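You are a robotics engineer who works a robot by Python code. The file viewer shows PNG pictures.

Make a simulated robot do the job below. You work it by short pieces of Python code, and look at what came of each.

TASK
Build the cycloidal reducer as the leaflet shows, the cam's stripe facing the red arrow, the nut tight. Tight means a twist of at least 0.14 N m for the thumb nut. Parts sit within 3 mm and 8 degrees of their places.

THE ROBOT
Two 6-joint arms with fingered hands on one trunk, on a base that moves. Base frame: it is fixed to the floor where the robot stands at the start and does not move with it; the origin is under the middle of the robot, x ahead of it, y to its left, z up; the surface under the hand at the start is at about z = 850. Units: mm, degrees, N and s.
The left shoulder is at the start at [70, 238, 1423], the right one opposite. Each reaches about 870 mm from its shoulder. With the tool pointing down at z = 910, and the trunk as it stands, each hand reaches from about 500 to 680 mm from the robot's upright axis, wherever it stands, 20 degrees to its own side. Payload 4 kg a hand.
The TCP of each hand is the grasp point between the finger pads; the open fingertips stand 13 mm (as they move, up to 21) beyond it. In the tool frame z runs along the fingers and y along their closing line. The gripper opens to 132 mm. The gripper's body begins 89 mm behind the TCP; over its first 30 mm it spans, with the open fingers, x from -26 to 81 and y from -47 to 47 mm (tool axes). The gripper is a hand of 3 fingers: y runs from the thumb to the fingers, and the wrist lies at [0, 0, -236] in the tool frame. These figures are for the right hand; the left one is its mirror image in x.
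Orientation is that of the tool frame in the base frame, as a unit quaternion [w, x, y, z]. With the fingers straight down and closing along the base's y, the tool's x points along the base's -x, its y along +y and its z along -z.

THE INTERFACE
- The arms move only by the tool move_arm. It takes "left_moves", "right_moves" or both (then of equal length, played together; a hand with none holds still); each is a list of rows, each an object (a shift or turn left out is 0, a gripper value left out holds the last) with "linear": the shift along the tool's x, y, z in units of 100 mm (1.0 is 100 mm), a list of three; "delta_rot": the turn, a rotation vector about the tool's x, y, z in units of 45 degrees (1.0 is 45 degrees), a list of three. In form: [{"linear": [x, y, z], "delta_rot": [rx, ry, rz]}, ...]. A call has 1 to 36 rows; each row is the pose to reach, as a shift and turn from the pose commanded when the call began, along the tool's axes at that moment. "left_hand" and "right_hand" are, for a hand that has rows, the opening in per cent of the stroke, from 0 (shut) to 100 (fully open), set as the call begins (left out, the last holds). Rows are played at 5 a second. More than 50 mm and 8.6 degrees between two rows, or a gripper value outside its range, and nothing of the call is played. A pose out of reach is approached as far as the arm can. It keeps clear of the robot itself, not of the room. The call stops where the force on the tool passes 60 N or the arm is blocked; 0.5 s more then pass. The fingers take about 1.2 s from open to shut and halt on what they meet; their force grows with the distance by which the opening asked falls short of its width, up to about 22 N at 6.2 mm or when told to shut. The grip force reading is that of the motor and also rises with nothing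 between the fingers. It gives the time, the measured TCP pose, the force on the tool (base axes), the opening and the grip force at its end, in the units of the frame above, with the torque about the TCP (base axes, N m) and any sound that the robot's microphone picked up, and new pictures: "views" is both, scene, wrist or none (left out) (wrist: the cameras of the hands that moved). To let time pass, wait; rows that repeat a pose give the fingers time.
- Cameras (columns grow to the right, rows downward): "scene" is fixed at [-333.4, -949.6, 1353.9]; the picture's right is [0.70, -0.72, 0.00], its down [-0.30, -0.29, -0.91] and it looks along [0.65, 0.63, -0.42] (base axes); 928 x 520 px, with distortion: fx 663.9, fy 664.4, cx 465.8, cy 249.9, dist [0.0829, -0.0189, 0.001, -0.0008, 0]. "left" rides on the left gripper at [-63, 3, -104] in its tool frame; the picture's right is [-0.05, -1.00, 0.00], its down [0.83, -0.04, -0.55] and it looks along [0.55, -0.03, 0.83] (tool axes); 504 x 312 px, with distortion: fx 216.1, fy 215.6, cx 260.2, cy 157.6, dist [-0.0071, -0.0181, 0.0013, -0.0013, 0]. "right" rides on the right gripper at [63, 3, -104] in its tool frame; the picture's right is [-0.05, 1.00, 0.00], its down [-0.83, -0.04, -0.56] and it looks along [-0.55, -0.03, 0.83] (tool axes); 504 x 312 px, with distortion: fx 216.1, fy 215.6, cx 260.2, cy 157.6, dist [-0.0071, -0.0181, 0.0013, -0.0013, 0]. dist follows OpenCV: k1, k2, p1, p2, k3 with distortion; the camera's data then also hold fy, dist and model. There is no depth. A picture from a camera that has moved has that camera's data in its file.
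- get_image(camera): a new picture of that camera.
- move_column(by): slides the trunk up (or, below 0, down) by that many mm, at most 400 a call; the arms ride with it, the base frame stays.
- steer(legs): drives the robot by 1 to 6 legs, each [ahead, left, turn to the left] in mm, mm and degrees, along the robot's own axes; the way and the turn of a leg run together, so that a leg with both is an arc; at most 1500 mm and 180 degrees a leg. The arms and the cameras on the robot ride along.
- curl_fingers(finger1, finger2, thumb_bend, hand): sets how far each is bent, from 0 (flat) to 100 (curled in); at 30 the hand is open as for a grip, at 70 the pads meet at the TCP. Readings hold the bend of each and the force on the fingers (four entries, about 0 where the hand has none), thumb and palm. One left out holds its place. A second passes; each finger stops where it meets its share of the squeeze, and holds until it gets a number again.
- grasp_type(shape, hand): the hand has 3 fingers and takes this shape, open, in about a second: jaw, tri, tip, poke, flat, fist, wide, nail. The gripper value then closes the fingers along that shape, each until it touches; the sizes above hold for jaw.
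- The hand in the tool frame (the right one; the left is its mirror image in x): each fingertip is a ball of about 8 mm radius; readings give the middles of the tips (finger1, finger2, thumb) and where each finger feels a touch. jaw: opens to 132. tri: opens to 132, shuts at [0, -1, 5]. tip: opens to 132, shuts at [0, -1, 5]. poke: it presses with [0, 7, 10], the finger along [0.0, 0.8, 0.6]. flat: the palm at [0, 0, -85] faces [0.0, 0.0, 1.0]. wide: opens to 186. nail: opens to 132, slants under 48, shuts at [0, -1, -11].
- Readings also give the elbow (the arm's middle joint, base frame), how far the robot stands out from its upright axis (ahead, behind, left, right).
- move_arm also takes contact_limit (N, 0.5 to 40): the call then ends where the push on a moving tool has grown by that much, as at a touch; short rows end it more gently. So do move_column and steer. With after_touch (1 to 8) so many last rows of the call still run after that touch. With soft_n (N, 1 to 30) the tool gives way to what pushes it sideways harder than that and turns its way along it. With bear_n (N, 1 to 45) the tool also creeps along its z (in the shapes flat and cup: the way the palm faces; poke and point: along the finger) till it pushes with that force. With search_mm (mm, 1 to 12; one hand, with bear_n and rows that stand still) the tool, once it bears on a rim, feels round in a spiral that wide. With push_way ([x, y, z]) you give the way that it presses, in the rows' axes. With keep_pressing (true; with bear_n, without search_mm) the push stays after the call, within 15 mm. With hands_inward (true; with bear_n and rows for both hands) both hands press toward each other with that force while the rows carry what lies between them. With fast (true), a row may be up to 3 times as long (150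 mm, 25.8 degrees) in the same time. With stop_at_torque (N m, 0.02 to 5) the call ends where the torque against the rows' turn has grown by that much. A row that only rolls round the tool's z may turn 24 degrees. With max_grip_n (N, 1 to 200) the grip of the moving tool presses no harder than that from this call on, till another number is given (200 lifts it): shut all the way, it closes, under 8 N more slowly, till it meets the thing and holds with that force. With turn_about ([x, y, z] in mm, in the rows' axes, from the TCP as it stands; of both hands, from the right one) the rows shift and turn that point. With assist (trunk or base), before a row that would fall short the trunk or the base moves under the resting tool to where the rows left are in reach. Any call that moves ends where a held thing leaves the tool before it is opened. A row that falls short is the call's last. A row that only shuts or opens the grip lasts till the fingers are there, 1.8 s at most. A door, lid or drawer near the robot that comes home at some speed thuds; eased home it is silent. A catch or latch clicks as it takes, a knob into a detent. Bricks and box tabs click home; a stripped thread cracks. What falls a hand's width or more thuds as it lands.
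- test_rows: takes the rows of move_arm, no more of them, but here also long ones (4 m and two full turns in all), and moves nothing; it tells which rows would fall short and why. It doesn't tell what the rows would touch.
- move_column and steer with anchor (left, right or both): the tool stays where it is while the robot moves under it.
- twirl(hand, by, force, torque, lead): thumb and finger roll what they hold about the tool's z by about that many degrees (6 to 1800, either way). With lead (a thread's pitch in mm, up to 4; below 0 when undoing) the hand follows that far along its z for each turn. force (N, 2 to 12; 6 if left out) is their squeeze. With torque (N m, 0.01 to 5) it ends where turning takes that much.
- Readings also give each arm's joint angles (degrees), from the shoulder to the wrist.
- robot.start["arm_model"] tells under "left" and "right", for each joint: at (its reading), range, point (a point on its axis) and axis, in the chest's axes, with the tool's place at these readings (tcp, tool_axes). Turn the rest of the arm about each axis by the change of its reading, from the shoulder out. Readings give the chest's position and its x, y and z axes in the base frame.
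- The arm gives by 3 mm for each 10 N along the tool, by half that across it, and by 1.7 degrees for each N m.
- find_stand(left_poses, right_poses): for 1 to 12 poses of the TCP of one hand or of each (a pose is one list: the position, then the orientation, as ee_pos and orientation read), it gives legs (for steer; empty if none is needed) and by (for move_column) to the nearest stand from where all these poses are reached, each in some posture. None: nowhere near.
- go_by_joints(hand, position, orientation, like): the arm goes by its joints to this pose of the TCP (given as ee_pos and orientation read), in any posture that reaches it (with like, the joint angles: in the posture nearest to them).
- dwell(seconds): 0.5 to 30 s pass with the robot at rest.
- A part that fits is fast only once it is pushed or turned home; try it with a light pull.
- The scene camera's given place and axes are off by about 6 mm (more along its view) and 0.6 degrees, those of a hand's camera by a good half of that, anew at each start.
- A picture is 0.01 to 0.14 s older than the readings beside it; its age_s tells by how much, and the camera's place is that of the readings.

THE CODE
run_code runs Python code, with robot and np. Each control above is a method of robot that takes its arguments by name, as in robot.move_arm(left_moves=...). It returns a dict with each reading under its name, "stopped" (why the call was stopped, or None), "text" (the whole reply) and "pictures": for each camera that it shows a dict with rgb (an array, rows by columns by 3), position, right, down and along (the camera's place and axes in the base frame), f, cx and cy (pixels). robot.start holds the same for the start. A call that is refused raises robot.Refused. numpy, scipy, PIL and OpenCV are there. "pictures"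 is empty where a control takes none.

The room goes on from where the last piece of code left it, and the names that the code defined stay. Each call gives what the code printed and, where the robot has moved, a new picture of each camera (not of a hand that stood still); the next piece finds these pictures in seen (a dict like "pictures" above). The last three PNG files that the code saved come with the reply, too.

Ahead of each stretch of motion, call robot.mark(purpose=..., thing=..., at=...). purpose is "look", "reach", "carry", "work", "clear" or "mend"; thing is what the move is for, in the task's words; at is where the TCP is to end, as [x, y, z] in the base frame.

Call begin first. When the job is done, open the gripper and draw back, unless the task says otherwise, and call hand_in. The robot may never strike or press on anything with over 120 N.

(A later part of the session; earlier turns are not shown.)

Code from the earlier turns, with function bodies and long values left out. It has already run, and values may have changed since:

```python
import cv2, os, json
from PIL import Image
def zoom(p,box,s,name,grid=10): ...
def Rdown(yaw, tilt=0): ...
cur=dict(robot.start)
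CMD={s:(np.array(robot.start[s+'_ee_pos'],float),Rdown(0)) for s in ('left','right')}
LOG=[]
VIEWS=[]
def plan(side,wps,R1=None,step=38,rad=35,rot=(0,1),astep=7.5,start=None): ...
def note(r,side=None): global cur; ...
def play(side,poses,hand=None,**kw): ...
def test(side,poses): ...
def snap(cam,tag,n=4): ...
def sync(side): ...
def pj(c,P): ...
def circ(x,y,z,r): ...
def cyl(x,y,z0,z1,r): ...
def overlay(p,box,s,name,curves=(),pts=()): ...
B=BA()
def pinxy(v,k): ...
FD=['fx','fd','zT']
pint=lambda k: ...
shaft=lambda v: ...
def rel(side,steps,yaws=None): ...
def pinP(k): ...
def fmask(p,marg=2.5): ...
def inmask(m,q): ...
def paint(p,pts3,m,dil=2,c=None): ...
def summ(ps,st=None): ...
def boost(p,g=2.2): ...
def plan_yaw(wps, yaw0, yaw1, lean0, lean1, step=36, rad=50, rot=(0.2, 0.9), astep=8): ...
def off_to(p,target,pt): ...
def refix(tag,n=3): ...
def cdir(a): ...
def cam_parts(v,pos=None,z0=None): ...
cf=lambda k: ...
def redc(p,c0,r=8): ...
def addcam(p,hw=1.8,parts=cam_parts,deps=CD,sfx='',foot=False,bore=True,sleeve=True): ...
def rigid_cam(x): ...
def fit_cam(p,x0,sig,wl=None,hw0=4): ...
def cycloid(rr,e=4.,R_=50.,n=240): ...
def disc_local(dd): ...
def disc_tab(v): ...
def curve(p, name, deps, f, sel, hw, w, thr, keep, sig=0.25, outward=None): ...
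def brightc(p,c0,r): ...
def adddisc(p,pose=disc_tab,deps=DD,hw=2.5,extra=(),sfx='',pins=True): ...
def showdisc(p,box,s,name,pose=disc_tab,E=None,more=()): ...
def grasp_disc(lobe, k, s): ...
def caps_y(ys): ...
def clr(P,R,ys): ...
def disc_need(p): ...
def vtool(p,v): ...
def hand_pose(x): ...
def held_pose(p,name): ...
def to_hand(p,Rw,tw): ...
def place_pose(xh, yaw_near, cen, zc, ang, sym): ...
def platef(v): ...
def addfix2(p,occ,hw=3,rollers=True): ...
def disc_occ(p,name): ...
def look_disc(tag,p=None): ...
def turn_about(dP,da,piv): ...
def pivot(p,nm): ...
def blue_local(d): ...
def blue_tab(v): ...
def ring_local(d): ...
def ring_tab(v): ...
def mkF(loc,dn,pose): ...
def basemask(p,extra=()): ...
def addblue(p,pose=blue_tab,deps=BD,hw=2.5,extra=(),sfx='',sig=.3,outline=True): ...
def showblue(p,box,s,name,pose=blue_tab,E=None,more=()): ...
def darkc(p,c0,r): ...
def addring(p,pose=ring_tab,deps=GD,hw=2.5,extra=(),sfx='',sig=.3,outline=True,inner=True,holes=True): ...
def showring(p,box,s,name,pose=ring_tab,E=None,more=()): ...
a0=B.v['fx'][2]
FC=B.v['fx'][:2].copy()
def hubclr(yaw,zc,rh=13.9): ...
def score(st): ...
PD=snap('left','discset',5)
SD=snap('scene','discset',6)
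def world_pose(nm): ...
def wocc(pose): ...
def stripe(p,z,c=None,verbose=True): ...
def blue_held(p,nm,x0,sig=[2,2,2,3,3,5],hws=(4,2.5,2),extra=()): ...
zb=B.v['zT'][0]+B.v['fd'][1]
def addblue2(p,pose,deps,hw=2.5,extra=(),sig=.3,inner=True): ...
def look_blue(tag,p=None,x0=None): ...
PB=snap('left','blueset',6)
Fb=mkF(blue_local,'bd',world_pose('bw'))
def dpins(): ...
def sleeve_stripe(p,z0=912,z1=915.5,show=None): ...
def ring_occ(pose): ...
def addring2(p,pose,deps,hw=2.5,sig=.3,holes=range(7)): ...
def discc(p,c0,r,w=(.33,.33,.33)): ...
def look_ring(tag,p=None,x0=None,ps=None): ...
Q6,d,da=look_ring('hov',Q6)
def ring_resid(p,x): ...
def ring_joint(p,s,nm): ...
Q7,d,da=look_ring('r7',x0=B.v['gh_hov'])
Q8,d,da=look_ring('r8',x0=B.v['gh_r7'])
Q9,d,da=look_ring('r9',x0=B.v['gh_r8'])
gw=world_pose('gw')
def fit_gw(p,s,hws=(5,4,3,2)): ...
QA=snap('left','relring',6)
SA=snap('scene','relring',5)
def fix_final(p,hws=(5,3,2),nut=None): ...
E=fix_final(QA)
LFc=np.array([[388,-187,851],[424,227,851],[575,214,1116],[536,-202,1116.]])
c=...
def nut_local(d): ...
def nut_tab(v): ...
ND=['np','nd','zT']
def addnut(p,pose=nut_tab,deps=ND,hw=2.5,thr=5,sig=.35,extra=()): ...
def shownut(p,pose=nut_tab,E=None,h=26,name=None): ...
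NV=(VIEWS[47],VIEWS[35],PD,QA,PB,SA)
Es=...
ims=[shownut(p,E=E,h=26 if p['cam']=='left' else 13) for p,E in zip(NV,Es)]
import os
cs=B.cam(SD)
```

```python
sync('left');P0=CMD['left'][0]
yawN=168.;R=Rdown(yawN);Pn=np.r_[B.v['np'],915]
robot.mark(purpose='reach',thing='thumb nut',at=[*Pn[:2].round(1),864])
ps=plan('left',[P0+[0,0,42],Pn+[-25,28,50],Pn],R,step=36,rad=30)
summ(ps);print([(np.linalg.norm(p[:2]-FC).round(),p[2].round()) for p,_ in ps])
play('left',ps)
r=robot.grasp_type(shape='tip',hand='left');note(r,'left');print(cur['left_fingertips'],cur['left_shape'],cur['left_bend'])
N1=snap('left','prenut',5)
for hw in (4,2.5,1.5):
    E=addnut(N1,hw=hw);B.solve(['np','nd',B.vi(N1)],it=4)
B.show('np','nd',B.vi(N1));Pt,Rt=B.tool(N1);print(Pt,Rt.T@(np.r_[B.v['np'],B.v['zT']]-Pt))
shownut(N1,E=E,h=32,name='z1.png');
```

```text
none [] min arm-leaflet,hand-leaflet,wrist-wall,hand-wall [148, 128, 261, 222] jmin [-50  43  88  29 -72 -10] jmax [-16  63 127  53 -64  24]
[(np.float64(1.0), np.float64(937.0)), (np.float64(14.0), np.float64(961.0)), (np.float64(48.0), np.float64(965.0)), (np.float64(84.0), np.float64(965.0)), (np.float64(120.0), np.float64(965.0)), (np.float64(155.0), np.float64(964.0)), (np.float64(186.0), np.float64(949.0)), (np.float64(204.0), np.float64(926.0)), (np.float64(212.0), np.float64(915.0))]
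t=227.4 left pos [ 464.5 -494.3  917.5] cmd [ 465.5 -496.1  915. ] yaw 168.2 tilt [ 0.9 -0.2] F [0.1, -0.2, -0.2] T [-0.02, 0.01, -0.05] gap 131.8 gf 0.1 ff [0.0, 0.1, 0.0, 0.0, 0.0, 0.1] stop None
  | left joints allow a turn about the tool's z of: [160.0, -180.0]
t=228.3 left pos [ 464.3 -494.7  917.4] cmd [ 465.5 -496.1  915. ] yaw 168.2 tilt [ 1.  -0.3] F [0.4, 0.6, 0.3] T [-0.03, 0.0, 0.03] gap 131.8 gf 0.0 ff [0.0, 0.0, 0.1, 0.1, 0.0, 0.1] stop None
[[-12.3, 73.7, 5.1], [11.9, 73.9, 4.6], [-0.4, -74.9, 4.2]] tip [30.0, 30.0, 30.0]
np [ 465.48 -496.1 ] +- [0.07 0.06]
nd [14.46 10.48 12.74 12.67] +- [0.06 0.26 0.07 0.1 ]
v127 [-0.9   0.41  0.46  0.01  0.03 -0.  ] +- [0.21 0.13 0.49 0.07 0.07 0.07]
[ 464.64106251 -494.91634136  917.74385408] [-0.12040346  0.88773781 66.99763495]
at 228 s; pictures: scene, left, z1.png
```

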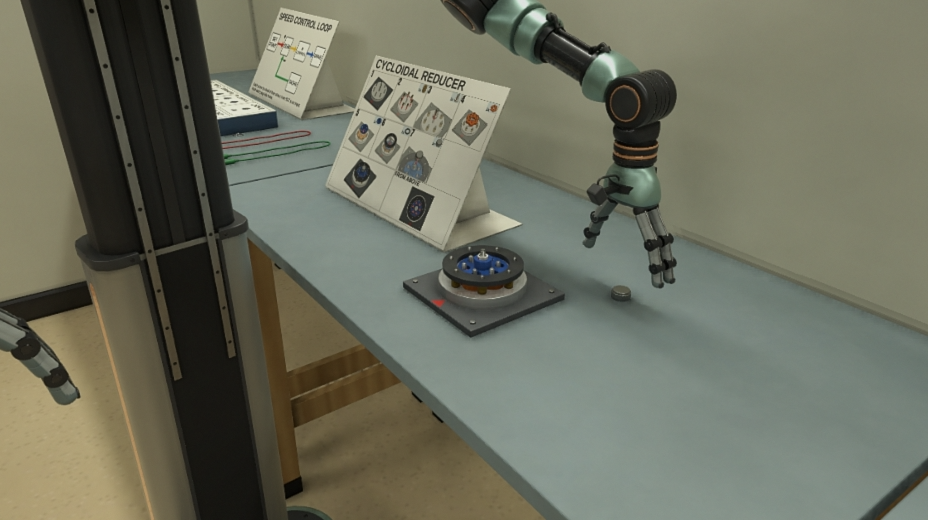

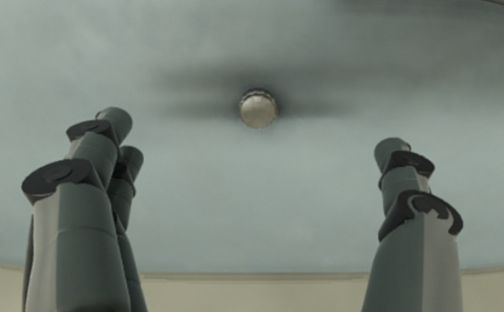

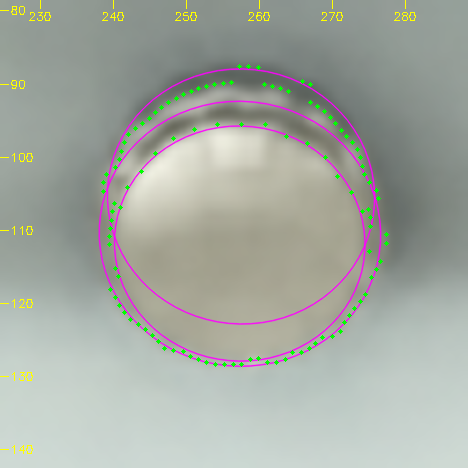

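```python
CMD['left']=(Pt.copy(),Rt.copy())
R=Rdown(168);nut_t=np.array([0,1.1,0]);Pn=np.r_[B.v['np'],871]-R@nut_t
ps=plan('left',[Pn],R,step=14,rot=(0,.6))
play('left',ps,hand=38);print(cur['left_fingertips'])
N2=snap('left','atnut',5)
def addnut2(p,pose=nut_tab,deps=ND,hw=2.5,sig=.35):
    c=B.cam(p);m=basemask(p);F=mkF(nut_local,'nd',pose);v=B.v
    dn=pj(c,F('foot')(v).mean(0))-pj(c,F('top')(v).mean(0));dn/=np.linalg.norm(dn)
    E=[B.hull(p,'nout',deps,F('body'),hw,None,4,lambda q,n:~inmask(m,q)&(n@dn<.2),sig=sig,sp=1.2)]
    E.append(curve(p,'ntop',deps,F('top'),slice(0,None,2),min(hw,2),(.33,.33,.33),5,lambda q,n:~inmask(m,q)&(n@dn>.3),sig=sig))
    return np.concatenate(E)
for hw in (4,2.5,1.5):
    E=addnut2(N2,hw=hw);B.solve([B.vi(N2)],it=4)
B.show(B.vi(N2));Pt,Rt=B.tool(N2);print(Pt,Rt.T@(np.r_[B.v['np'],B.v['zT']]-Pt),np.degrees(Rt[:2,2]))
shownut(N2,E=E,h=39,name='z1.png');
```

```text
t=229.8 left pos [ 466.5 -495.4  870.9] cmd [ 465.7 -495.   871. ] yaw 168.2 tilt [ 0. -0.] F [0.3, 0.2, 0.4] T [-0.02, 0.02, 0.0] gap 60.0 gf 1.7 ff [0.0, 0.1, 0.1, 0.0, 0.1, 0.1] stop None
  | left joints allow a turn about the tool's z of: [150.0, -180.0]
[[-11.5, 35.2, 5.1], [11.5, 34.6, 5.6], [0.6, -41.9, 4.3]]
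v128 [-0.19 -0.18  0.34 -0.   -0.   -0.  ] +- [0.17 0.07 0.32 0.07 0.07 0.07]
[ 466.58720167 -495.63648453  871.04267217] [-0.9910942   0.66858355 20.28701149] [ 0.00026379 -0.02688326]
at 230 s; pictures: scene, left, z1.png
```

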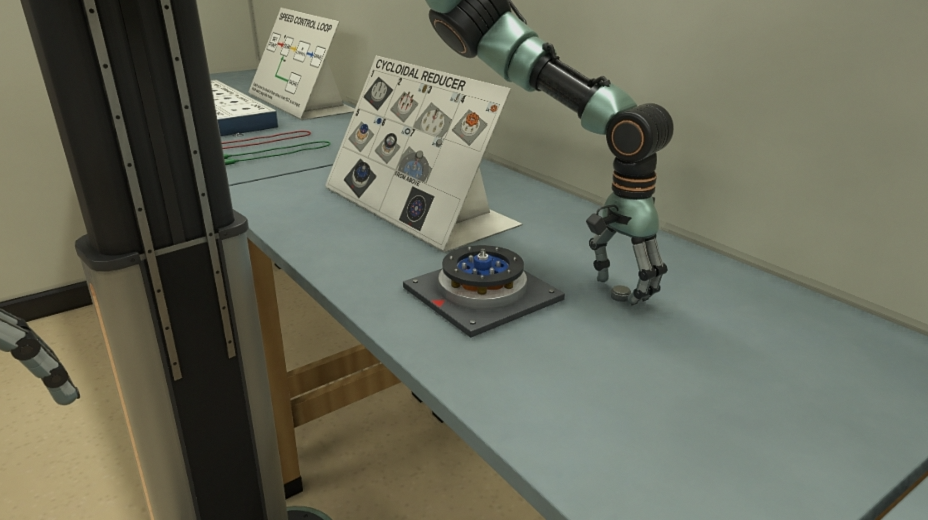

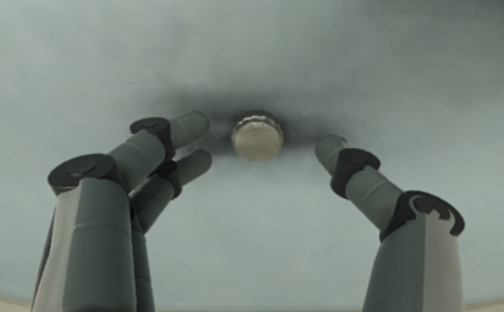

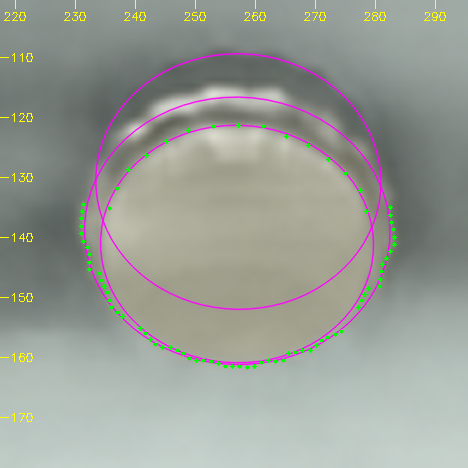

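```python
play('left',rel('left',[(-.5,0,-2.5),(-.8,0,-4.5),(-.8,0,-5.8),(-.8,0,-6.6)]),contact_limit=2)
N3=snap('left','atnut2',4)
for hw in (3,2,1.5):
    E=addnut2(N3,hw=hw);B.solve([B.vi(N3)],it=4)
Pt,Rt=B.tool(N3);rel_=Rt.T@(np.r_[B.v['np'],B.v['zT']]-Pt);print(Pt,rel_,cur['left_fingertips'])
if rel_[2]<14.3 and np.abs(rel_[:2]-[0,1]).max()<2:
    play('left',[CMD['left']]*7,hand=0,max_grip_n=8);print(cur['left_fingertips'],cur.get('left_touch'))
    N4=snap('left','gripnut',5)
    B.par('nh0',to_hand(N3,*nut_tab(B.v)),[2,2,.4,1.5,1.5,.01]);print(B.v['nh0'].round(2))
    for hw in (4,2.5,1.5):
        E=addnut2(N4,held_pose(N4,'nh0'),['nh0'],hw);B.solve(['nh0'],it=4)
    B.show('nh0');shownut(N4,held_pose(N4,'nh0'),E=E,h=39,name='z1.png')
```

```text
t=230.9 left pos [ 466.5 -496.2  866. ] cmd [ 464.9 -495.   864.4] yaw 168.1 tilt [ 0.1 -0.1] F [0.1, -1.0, 0.4] T [-0.04, 0.0, 0.0] gap 49.7 gf 0.0 ff [0.1, 0.0, 0.0, 0.1, 0.0, 0.1] stop None
  | left joints allow a turn about the tool's z of: [150.0, -190.0]
[ 466.22885393 -496.54277911  865.83158011] [-0.85789605 -0.30568135 15.07342619] [[-12.2, 32.6, 4.7], [12.0, 32.7, 5.1], [-0.3, -34.4, 3.2]]
at 231 s; pictures: scene, left
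```

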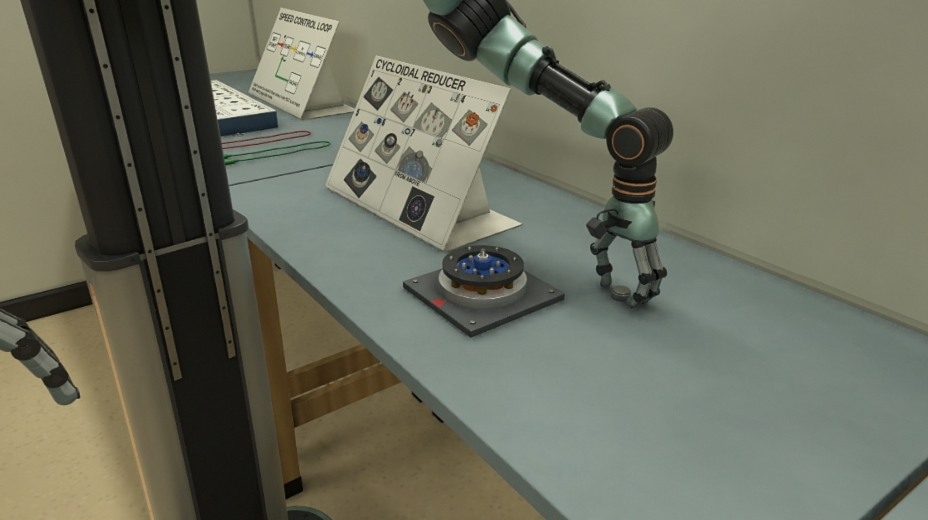

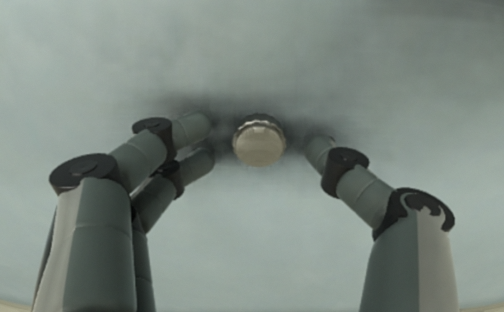

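```python
play('left',rel('left',[(-.3,.5,-1),(-.4,.7,-1.7)]),contact_limit=2)
N3=snap('left','atnut3',4)
for hw in (3,2,1.5):
    E=addnut2(N3,hw=hw);B.solve([B.vi(N3)],it=4)
Pt,Rt=B.tool(N3);rel_=Rt.T@(np.r_[B.v['np'],B.v['zT']]-Pt);print(Pt,rel_,cur['left_fingertips'])
if rel_[2]<14.2 and np.abs(rel_[:2]-[0,1]).max()<2.5:
    play('left',[CMD['left']]*7,hand=0,max_grip_n=8);print(cur['left_fingertips'],cur.get('left_touch'))
    N4=snap('left','gripnut',5)
    B.par('nh0',to_hand(N3,*nut_tab(B.v)),[2,2,.4,1.5,1.5,.01]);print(B.v['nh0'].round(2))
    for hw in (4,2.5,1.5):
        E=addnut2(N4,held_pose(N4,'nh0'),['nh0'],hw);B.solve(['nh0'],it=4)
    B.show('nh0');shownut(N4,held_pose(N4,'nh0'),E=E,h=39,name='z1.png')
```

```text
t=232.1 left pos [ 465.2 -495.2  864.5] cmd [ 465.2 -495.2  864.5] yaw 168.1 tilt [ 0.1 -0.1] F [0.0, 0.0, 0.4] T [-0.02, -0.03, 0.01] gap 49.9 gf 0.0 ff [0.0, 0.3, 0.0, 0.0, 0.0, 0.1] stop stopped in row 2 (left hand): the force on the tool changed by as much as was asked; the commanded pose now lies on the row's line, as far along as the tool got
  | left joints allow a turn about the tool's z of: [150.0, -190.0] | stopped in row 2 (left hand): the force on the tool changed by as much as was asked; the commanded pose now lies on the row's line, as far along as the tool got
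[ 465.24177234 -495.22672099  864.62872348] [ 0.40497952  0.77773177 13.87443209] [[-12.2, 32.6, 4.7], [12.0, 32.7, 5.1], [-0.3, -34.4, 3.2]]
t=233.8 left pos [ 465.2 -495.3  864.7] cmd [ 465.2 -495.2  864.5] yaw 168.1 tilt [ 0.1 -0. ] F [-0.3, 0.2, 0.8] T [0.04, -0.01, 0.04] gap 21.4 gf 7.9 ff [3.9, 3.6, 0.1, 0.0, 8.1, 0.0] stop None
  | left joints allow a turn about the tool's z of: [150.0, -190.0]
[[-12.3, 19.8, 5.1], [12.4, 19.9, 5.2], [0.1, -19.2, 4.3]] [[-9.3, 13.8, 4.5], [8.4, 15.0, 6.1], [0.0, -13.6, 4.8]]
[  0.4    0.78  13.87   0.1   -0.03 -11.93]
nh0 [  0.42   2.05  13.9    0.33   0.26 -11.93] +- [0.3  0.17 0.38 0.74 0.49 0.01]
at 234 s; pictures: scene, left, z1.png
```

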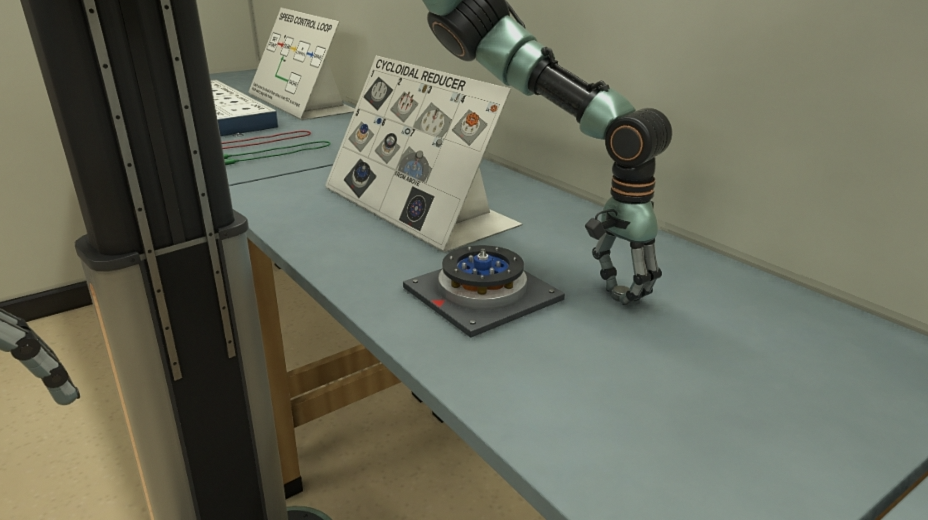

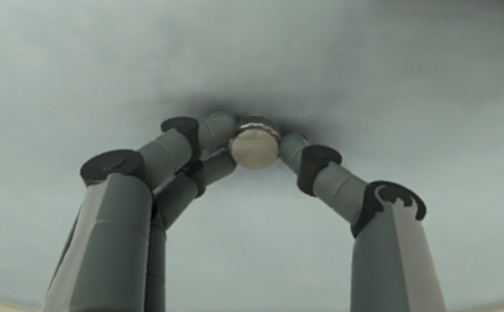

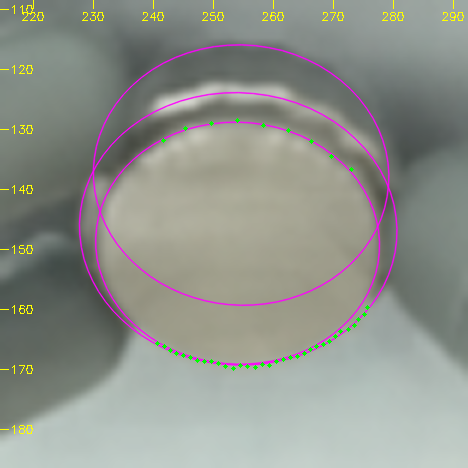

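```python
for l in LOG[-30:]:
    if 'chest position' in l: print(l['time_s'],l['left_ee_pos'],l['chest position'],l['robot x, y, heading'],l['chest axes'][2],l['left_joint angles'],l['trunk travel left (down, up)'])
```

```text
183.0 [324.0, -340.5, 905.8] [40.2, -2.2, 1485.8] [37.6, -1.9, -76.5] [-0.0002, -0.0012, 1.0] [-3.3, -7.3, 0.0, 94.3, -7.3, -91.2, -67.4] [-931.0, 9.0]
184.0 [323.8, -340.4, 905.8] [40.2, -2.2, 1485.8] [37.6, -1.9, -76.5] [-0.0003, -0.0012, 1.0] [-3.3, -7.3, 0.0, 94.3, -7.3, -91.2, -67.4] [-931.0, 9.0]
185.7 [323.5, -342.4, 962.5] [40.0, -2.3, 1485.8] [37.6, -1.9, -76.5] [-0.0004, -0.0013, 1.0] [-3.1, -8.8, 0.0, 104.3, -9.0, -101.2, -69.1] [-931.0, 9.0]
187.7 [153.6, -549.3, 962.7] [-19.3, -144.3, 1485.2] [-20.1, -143.5, -93.2] [-0.0016, -0.0019, 1.0] [-3.3, -9.0, 0.0, 104.6, -9.3, -101.2, -69.2] [-931.0, 9.0]
190.8 [387.5, -694.4, 900.7] [-17.8, -144.7, 1485.9] [-19.9, -143.4, -93.2] [0.0001, -0.0019, 1.0] [28.3, 20.3, 0.0, 46.7, 17.8, -77.2, -63.2] [-931.0, 9.0]
192.0 [384.0, -694.7, 873.1] [-17.8, -144.7, 1485.9] [-19.9, -143.4, -93.2] [0.0001, -0.0019, 1.0] [31.9, 18.8, 0.0, 36.3, 16.4, -70.4, -64.6] [-931.0, 9.0]
194.0 [383.9, -694.7, 873.3] [-17.8, -144.6, 1485.9] [-19.9, -143.4, -93.2] [0.0001, -0.0018, 1.0] [31.8, 18.8, 0.0, 36.4, 16.5, -70.4, -64.5] [-931.0, 9.0]
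197.3 [326.4, -335.4, 954.8] [-16.4, -142.0, 1484.6] [-20.0, -143.4, -93.2] [0.0001, -0.0002, 1.0] [-52.0, 49.8, 0.0, 127.8, 30.5, -67.8, 6.3] [-931.0, 9.0]
198.3 [324.4, -339.9, 943.8] [-16.1, -142.4, 1484.6] [-19.9, -143.4, -93.2] [0.0004, -0.0004, 1.0] [-49.8, 45.3, 0.0, 125.5, 29.4, -69.3, 2.2] [-931.0, 9.0]
199.0 [323.7, -336.6, 941.5] [-16.3, -142.2, 1484.6] [-19.9, -143.4, -93.2] [0.0003, -0.0003, 1.0] [-49.7, 44.0, 0.0, 125.3, 28.7, -69.6, 1.3] [-931.0, 9.0]
200.8 [322.2, -338.1, 931.5] [-16.4, -142.1, 1484.7] [-19.9, -143.4, -93.2] [0.0002, -0.0002, 1.0] [-48.6, 41.0, 0.0, 123.5, 27.6, -69.8, 1.2] [-931.0, 9.0]
202.7 [324.1, -338.8, 925.2] [-16.5, -142.0, 1484.6] [-20.0, -143.4, -93.2] [0.0001, -0.0002, 1.0] [-47.9, 40.1, 0.0, 122.3, 27.6, -69.6, 0.6] [-931.0, 9.0]
204.4 [324.3, -337.5, 915.2] [-16.8, -142.3, 1484.6] [-20.0, -143.4, -93.2] [-0.0001, -0.0004, 1.0] [-47.0, 37.6, 0.0, 120.2, 26.6, -69.1, -1.8] [-931.0, 9.0]
207.1 [324.6, -336.9, 957.5] [-16.1, -142.5, 1484.6] [-20.0, -143.4, -93.2] [0.0004, -0.0005, 1.0] [-52.1, 50.3, 0.0, 128.5, 30.7, -68.3, 10.5] [-931.0, 9.0]
209.9 [210.9, -559.7, 886.4] [-18.8, -142.7, 1485.0] [-20.0, -143.4, -93.2] [-0.0004, -0.0011, 1.0] [-1.6, 2.0, 0.0, 89.4, 1.9, -88.0, -27.1] [-931.0, 9.0]
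211.5 [212.0, -559.9, 864.1] [-18.9, -142.7, 1485.0] [-19.9, -143.4, -93.2] [-0.0004, -0.0012, 1.0] [-1.6, 2.2, 0.0, 85.5, 2.3, -83.3, -27.2] [-931.0, 9.0]
212.6 [212.0, -560.2, 864.1] [-18.8, -142.7, 1485.0] [-20.0, -143.4, -93.2] [-0.0004, -0.0012, 1.0] [-1.4, 2.2, 0.0, 85.0, 2.2, -83.1, -27.2] [-931.0, 9.0]
214.1 [212.4, -560.4, 864.2] [-19.0, -142.4, 1485.0] [-19.9, -143.4, -93.2] [-0.0005, -0.001, 1.0] [-1.3, 2.2, 0.0, 84.9, 2.2, -83.1, -27.2] [-931.0, 9.0]
215.4 [211.1, -559.5, 881.4] [-18.7, -142.9, 1485.0] [-20.0, -143.4, -93.2] [-0.0003, -0.0013, 1.0] [-2.0, 2.4, 0.0, 88.9, 2.5, -86.3, -27.1] [-931.0, 9.0]
219.0 [328.3, -339.6, 923.1] [-17.8, -143.3, 1485.1] [-19.9, -143.4, -93.2] [0.0003, -0.0004, 1.0] [-47.9, 39.7, 0.0, 121.7, 26.5, -68.9, 12.9] [-931.0, 9.0]
219.8 [322.8, -337.8, 924.7] [-17.9, -143.2, 1485.1] [-19.9, -143.4, -93.2] [0.0003, -0.0004, 1.0] [-47.7, 38.4, 0.0, 122.4, 25.5, -70.1, 12.5] [-931.0, 9.0]
221.4 [321.3, -339.6, 920.6] [-18.0, -143.1, 1485.1] [-19.9, -143.4, -93.2] [0.0002, -0.0003, 1.0] [-47.2, 37.2, 0.0, 121.9, 25.1, -70.6, 11.6] [-931.0, 9.0]
222.9 [322.8, -344.1, 920.2] [-17.7, -144.1, 1485.2] [-20.0, -143.5, -93.2] [-0.0001, -0.0015, 1.0] [-47.1, 37.9, 0.0, 121.6, 25.6, -69.4, 12.1] [-931.0, 9.0]
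225.1 [324.2, -338.8, 922.9] [-18.2, -141.8, 1485.4] [-20.0, -143.4, -93.2] [0.0002, -0.0004, 1.0] [-47.7, 37.9, 0.0, 122.1, 25.0, -69.8, 11.9] [-931.0, 9.0]
227.4 [464.5, -494.3, 917.5] [-17.7, -142.3, 1485.4] [-19.9, -143.4, -93.2] [0.0006, -0.0008, 1.0] [-18.2, 47.8, 0.0, 90.1, 46.8, -71.6, -8.4] [-931.0, 9.0]
228.3 [464.3, -494.7, 917.4] [-17.5, -141.3, 1484.3] [-20.0, -143.4, -93.2] [0.0005, -0.0009, 1.0] [-18.2, 47.7, 0.0, 90.1, 46.7, -71.6, -8.3] [-931.0, 9.0]
229.8 [466.5, -495.4, 870.9] [-17.6, -141.4, 1484.3] [-19.9, -143.4, -93.2] [0.0005, -0.001, 1.0] [-13.0, 40.5, 0.0, 79.6, 42.6, -69.0, -16.0] [-931.0, 9.0]
230.9 [466.5, -496.2, 866.0] [-17.6, -141.3, 1484.3] [-19.9, -143.4, -93.2] [0.0005, -0.001, 1.0] [-12.3, 39.6, 0.0, 78.2, 41.8, -68.7, -16.8] [-931.0, 9.0]
232.1 [465.2, -495.2, 864.5] [-17.6, -141.2, 1484.3] [-19.9, -143.4, -93.2] [0.0004, -0.0009, 1.0] [-12.5, 39.4, 0.0, 78.3, 41.7, -68.5, -16.7] [-931.0, 9.0]
233.8 [465.2, -495.3, 864.7] [-17.7, -141.1, 1484.3] [-19.9, -143.4, -93.2] [0.0004, -0.0008, 1.0] [-12.4, 39.4, 0.0, 78.3, 41.7, -68.6, -16.7] [-931.0, 9.0]
at 234 s; pictures: none, as the robot has not moved
```

```python
yawS=305.;R=Rdown(yawS);nh=B.v['nh0'][:3].copy();ztip=B.v['zT'][0]+B.v['fd'][3]
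Ph=np.r_[FC,ztip+6]-R@nh;print(Ph)
robot.mark(purpose='carry',thing='thumb nut',at=[323.8,-337.7,938])
P0=CMD['left'][0]
ps=plan_yaw([P0+[0,0,50],np.r_[P0[:2]*.6+Ph[:2]*.4,962],np.r_[Ph[:2],962],Ph],168,yawS,(0,0),(0,0),step=30,rad=35,rot=(.08,.93),astep=8.2)
summ(ps);print(len(ps),[(int(np.linalg.norm(p[:2]-FC)),int(p[2])) for p,_ in ps]);test('left',ps)
```

```text
[ 322.38866639 -339.22882509  945.75308111]
none [] min arm-leaflet,hand-leaflet,wrist-wall,hand-wall [141, 132, 262, 223] jmin [-50  40  79  29 -72 -16] jmax [-12  62 128  50 -65 158]
22 [(211, 869), (211, 880), (210, 894), (205, 906), (198, 917), (188, 927), (176, 934), (164, 940), (153, 947), (140, 952), (128, 957), (114, 960), (101, 961), (87, 962), (74, 962), (60, 962), (47, 962), (33, 961), (20, 961), (7, 958), (2, 951), (2, 945)]
every row is in reach
left fingertips at the last pose, as now bent (base frame): [[346.0, -338.0, 940.0], [333.0, -318.0, 940.0], [308.0, -350.0, 941.0]]
at 234 s; pictures: scene
```

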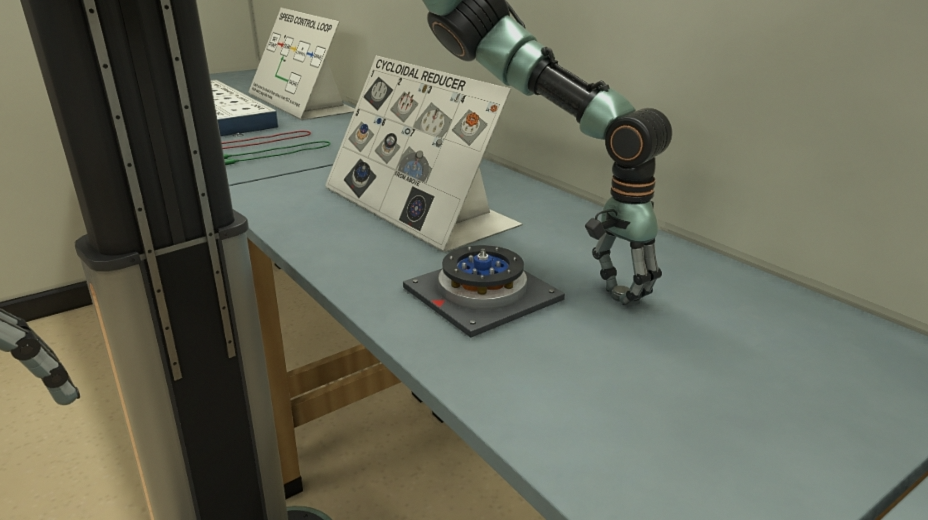

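```python
play('left',ps);print(cur['left_fingertips'],cur['left_joint angles'])
def look_nut(tag,p=None,x0=None,show=True):
    p=p or snap('left',tag,6);nm='nh_'+tag;B.par(nm,B.v['nh0'].copy() if x0 is None else x0,[1,1,.3,1.5,1.5,.01]);pose=held_pose(p,nm);F=mkF(nut_local,'nd',pose)
    for hw in (3,2,1.5):
        E=addnut2(p,pose,[nm],hw);B.solve([nm],it=4)
    B.pri['gw']=(B.v['gw'].copy(),np.array([.02,.02,.02,.02,.02,.02]))
    E2=fix_final(p,nut=F('body')(B.v))
    Rr,t=pose(B.v);d=shaft(B.v)-t
    print('in hand',B.v[nm].round(2),'| need',d.round(2),'tilt',np.degrees(Rr[:2,2]).round(2),'bottom z',t[2].round(1),'tool',B.tool(p)[0].round(2))
    c=B.cam(p);overlay(boost(p),(130,0,390,220),5.2,'z1.png',[pj(c,F(k)(B.v)) for k in('top','foot','mid')]+[pj(c,circ(*shaft(B.v),3))]+[pj(c,circ(*pinP(k),2)) for k in range(7)],[np.r_[E,E2]])
    return p,d
N5,d=look_nut('hov');S5=snap('scene','hovnut',5);F=mkF(nut_local,'nd',held_pose(N5,'nh_hov'));cs=B.cam(S5)
overlay(S5,(445,215,520,275),14,'z2.png',[pj(cs,F(k)(B.v)) for k in('top','foot','mid')]+[pj(cs,circ(*shaft(B.v),3))])
```

```text
t=238.7 left pos [ 321.5 -340.4  945.8] cmd [ 322.4 -339.2  945.8] yaw -55.0 tilt [-0.1  0.1] F [0.0, 0.8, -0.3] T [0.01, 0.05, 0.01] gap 21.1 gf 8.3 ff [4.2, 3.8, 0.0, 0.1, 7.4, 0.0] stop None
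  | left joints allow a turn about the tool's z of: [320.0, -10.0]
[[-12.3, 19.8, 5.1], [12.4, 19.9, 5.2], [0.1, -19.2, 4.3]] [-50.0, 45.6, 0.0, 126.1, 29.4, -69.2, 154.7]
gw [ 3.2442e+02 -3.3794e+02  8.9619e+02  1.3000e-01  6.0000e-01  1.7146e+02] +- [0.02 0.02 0.02 0.02 0.02 0.02]
v132 [ 0.52 -0.8  -0.32  0.15  0.2  -0.03] +- [0.08 0.07 0.14 0.05 0.05 0.05]
in hand [  0.48   2.2   13.94  -0.21  -0.26 -11.93] | need [-1.29  1.44 -5.8 ] tilt [-0.04 -0.04] bottom z 931.7 tool [ 323.65 -340.83  945.6 ]
at 239 s; pictures: scene, left, z1.png, z2.png
```

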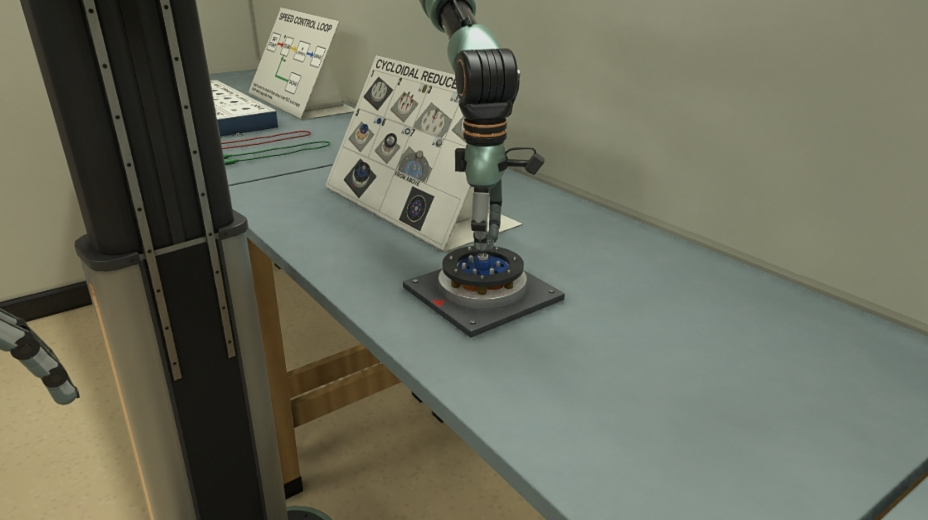

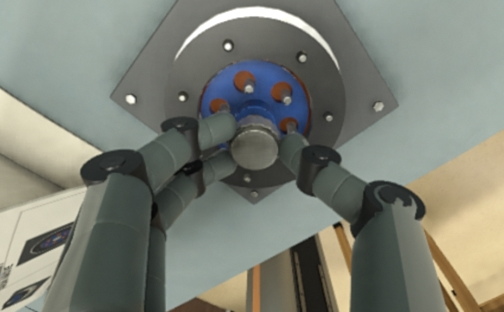

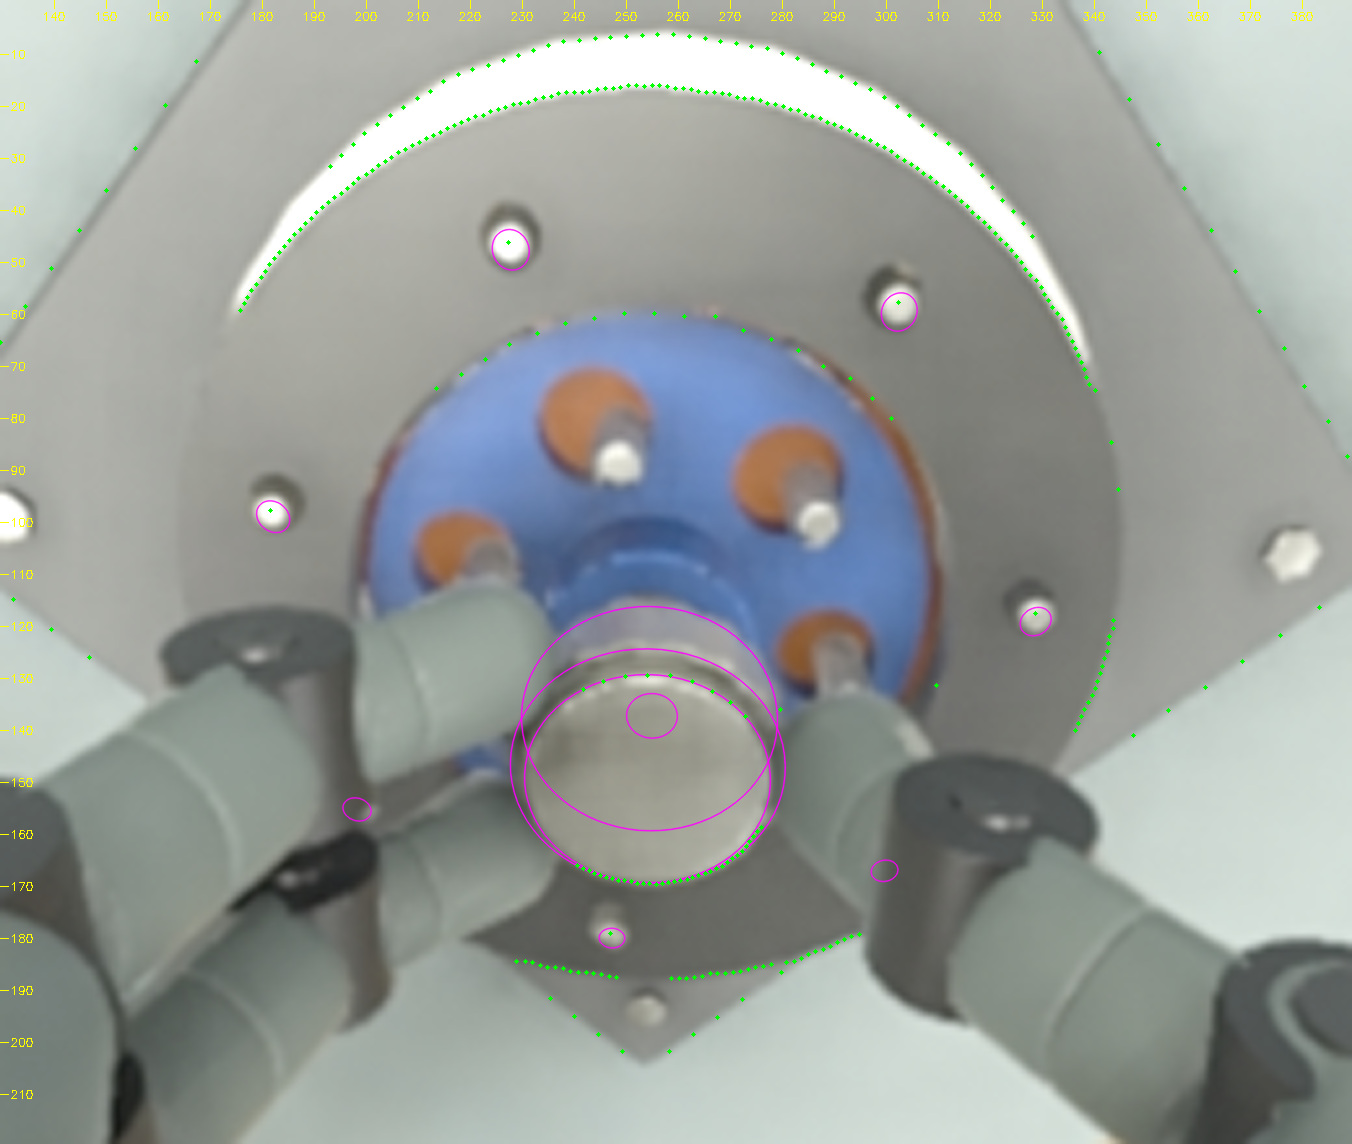

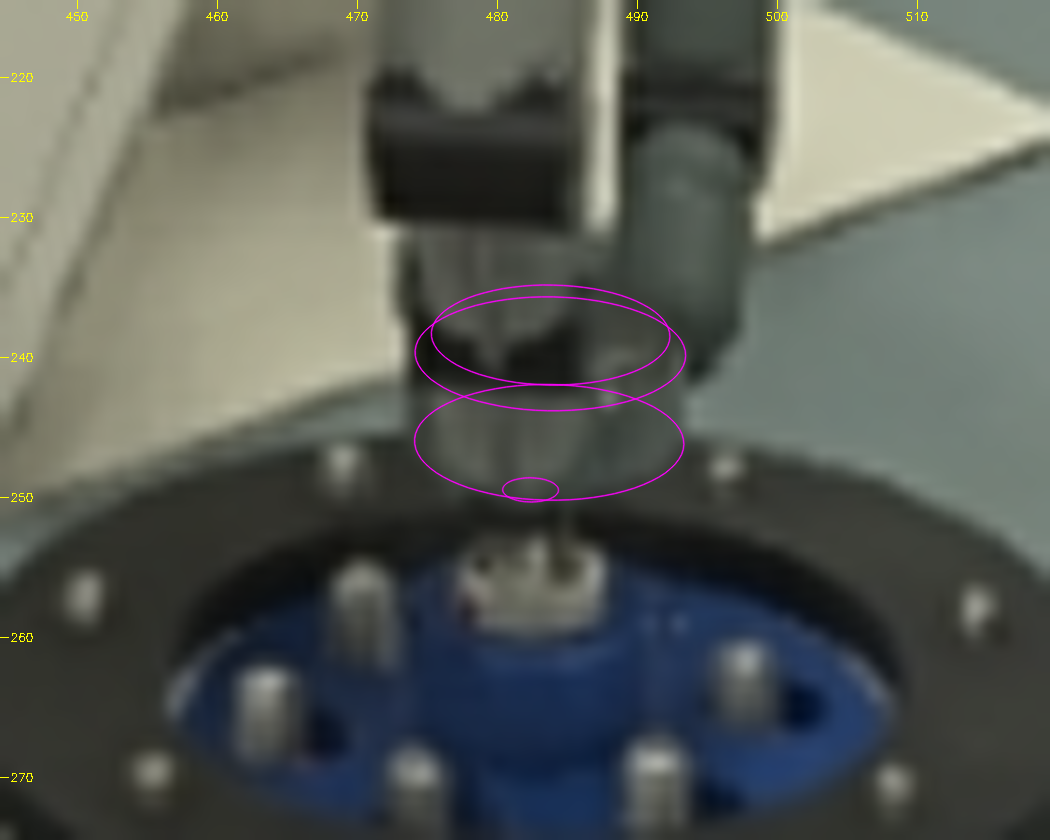

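```python
B.v['nd'][0]=14.7
def fix_pins(p,nut):
    B.obs=[o for o in B.obs if not(o[0] is p and o[1] in('gout','gin','gint'))];Rd,td=world_pose('dw')(B.v);DT=disc_local(B.v['dd'])['pint']@Rd.T+td
    for hw in (4,2.5):
        c=B.cam(p);E2=addfix2(p,ring_occ(gw)+[nut,Fb('body')(B.v)],hw,rollers=False);m=paint(p,nut,cv2.dilate(fmask(p),np.ones((5,5),np.uint8)),4,c);E3=[]
        for k,X in enumerate([pinP(k) for k in range(7)]+list(DT)):
            uv=pj(c,X)
            if 8<uv[0]<496 and 8<uv[1]<304 and not inmask(m,uv[None])[0]:
                cc=brightc(p,uv,max(2,2.1*216/((X-c[0])@c[1][2])));B.pt(p,'ptop%d'%k,[],lambda v,X=X:X,cc,.3);E3.append(cc[None])
        B.solve([B.vi(p),'b'+B.vi(p)],it=4)
    return np.concatenate([E2]+E3),DT
def look_nut(tag,p=None,x0=None,foot=True):
    p=p or snap('left',tag,6);nm='nh_'+tag;B.par(nm,B.v['nh0'].copy() if x0 is None else x0,[1,1,.4,2,2,.01]);pose=held_pose(p,nm);F=mkF(nut_local,'nd',pose)
    for hw in (3,2,1.5):
        E=addnut2(p,pose,[nm],hw)
        if foot: m=fmask(p);E=np.r_[E,curve(p,'nfoot',[nm],F('foot'),slice(0,None,1),hw+.5,(.7,.2,-.6),4,lambda q,n:~inmask(m,q)&(n[:,1]<-.7),sig=.4)]
        B.solve([nm],it=4)
    E2,DT=fix_pins(p,F('body')(B.v))
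    Rr,t=pose(B.v);d=shaft(B.v)-t
    print('in hand',B.v[nm].round(2),'dv',B.v[B.vi(p)].round(2),'| need',d.round(2),'tilt',np.degrees(Rr[:2,2]).round(2),'bottom z',t[2].round(1),'tool',B.tool(p)[0].round(2))
    c=B.cam(p);overlay(boost(p),(150,20,360,200),6.4,'z1.png',[pj(c,F(k)(B.v)) for k in('top','foot','mid')]+[pj(c,circ(*shaft(B.v),3))]+[pj(c,circ(*X,2)) for X in [pinP(k) for k in range(7)]+list(DT)],[np.r_[E,E2]])
    return p,d
N5,d=look_nut('hov',N5)
```

```text
in hand [ -0.09   2.33  13.58  -0.49  -1.35 -11.93] dv [-0.24 -0.03  0.09 -0.05 -0.02 -0.08] | need [-1.02  1.11 -6.57] tilt [-1.11  0.9 ] bottom z 932.4 tool [ 322.9  -340.06  946.01]
at 239 s; pictures: z1.png
```

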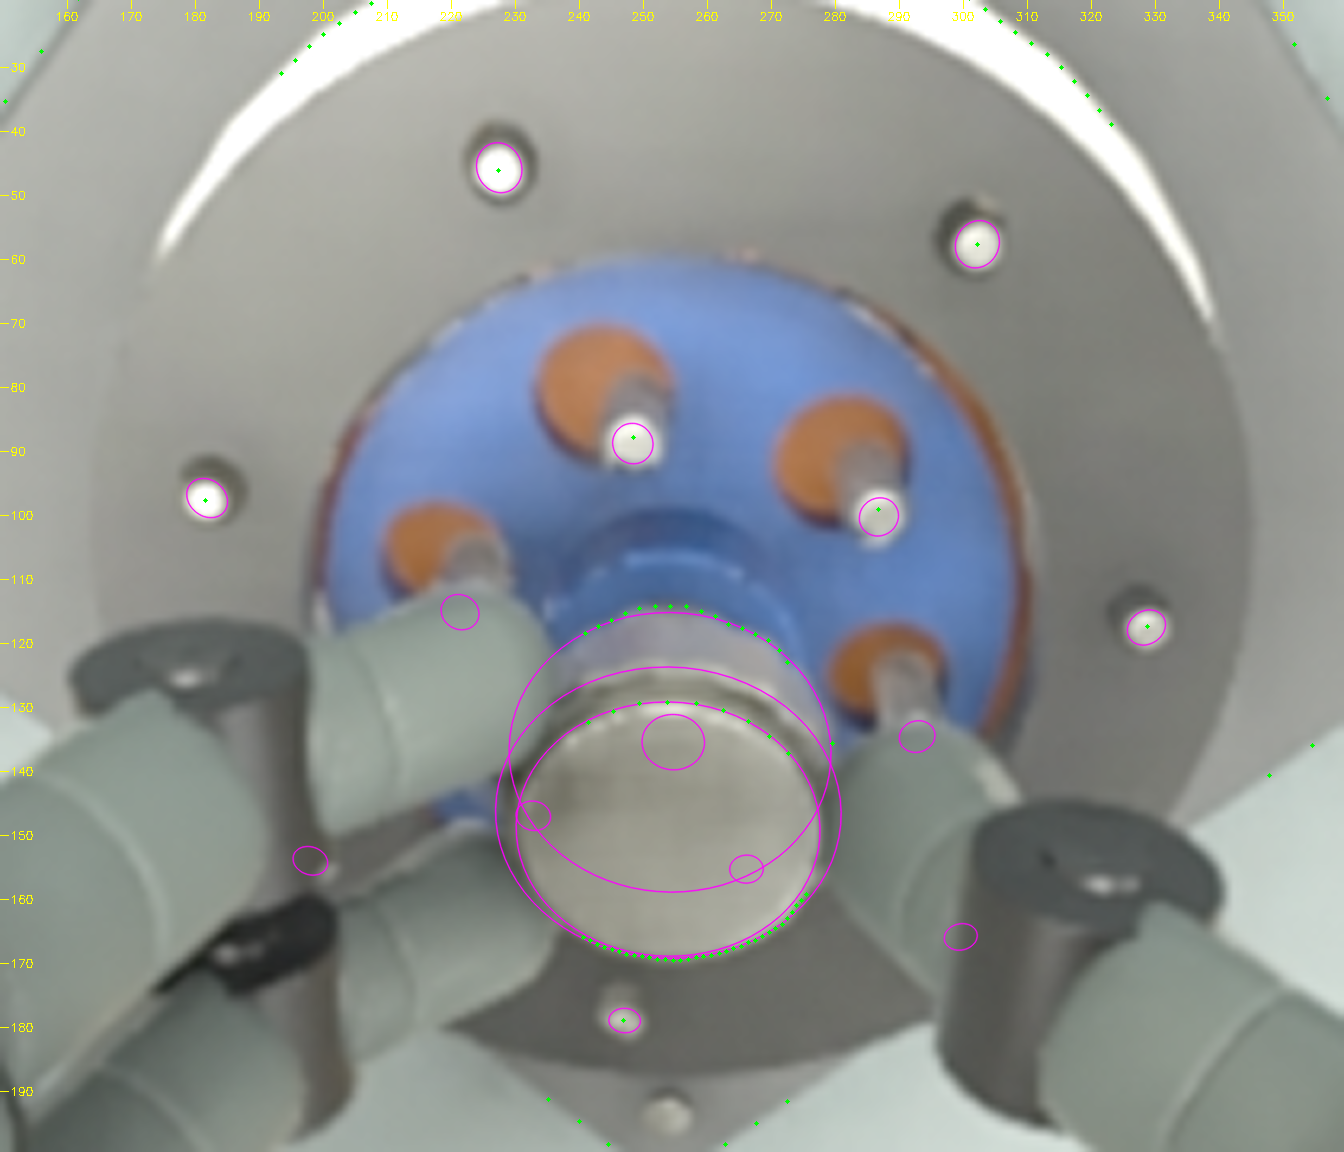

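```python
B.v['nh0'][:5]=[0.05,2.3,13.8,0,0]
dd_=np.r_[d[:2]*.8,-4.2]
play('left',rel('left',[dd_*[.6,.6,.4],dd_*[1,1,.8],dd_]))
N6,d=look_nut('n6')
```

```text
t=239.4 left pos [ 322.2 -339.2  941. ] cmd [ 321.6 -338.3  941.6] yaw -55.0 tilt [-0.1  0.1] F [-1.5, 0.3, -1.2] T [-0.03, 0.02, -0.01] gap 21.1 gf 8.3 ff [4.2, 3.8, 0.0, 0.1, 7.3, 0.1] stop None
  | left joints allow a turn about the tool's z of: [320.0, -10.0]
in hand [ 1.000e-02  2.270e+00  1.372e+01 -3.000e-01 -1.230e+00 -1.193e+01] dv [-0.42 -0.15  0.13 -0.06 -0.01 -0.07] | need [-0.88 -0.55 -1.73] tilt [-0.87  0.9 ] bottom z 927.6 tool [ 322.87 -338.45  941.31]
at 239 s; pictures: scene, left, z1.png
```

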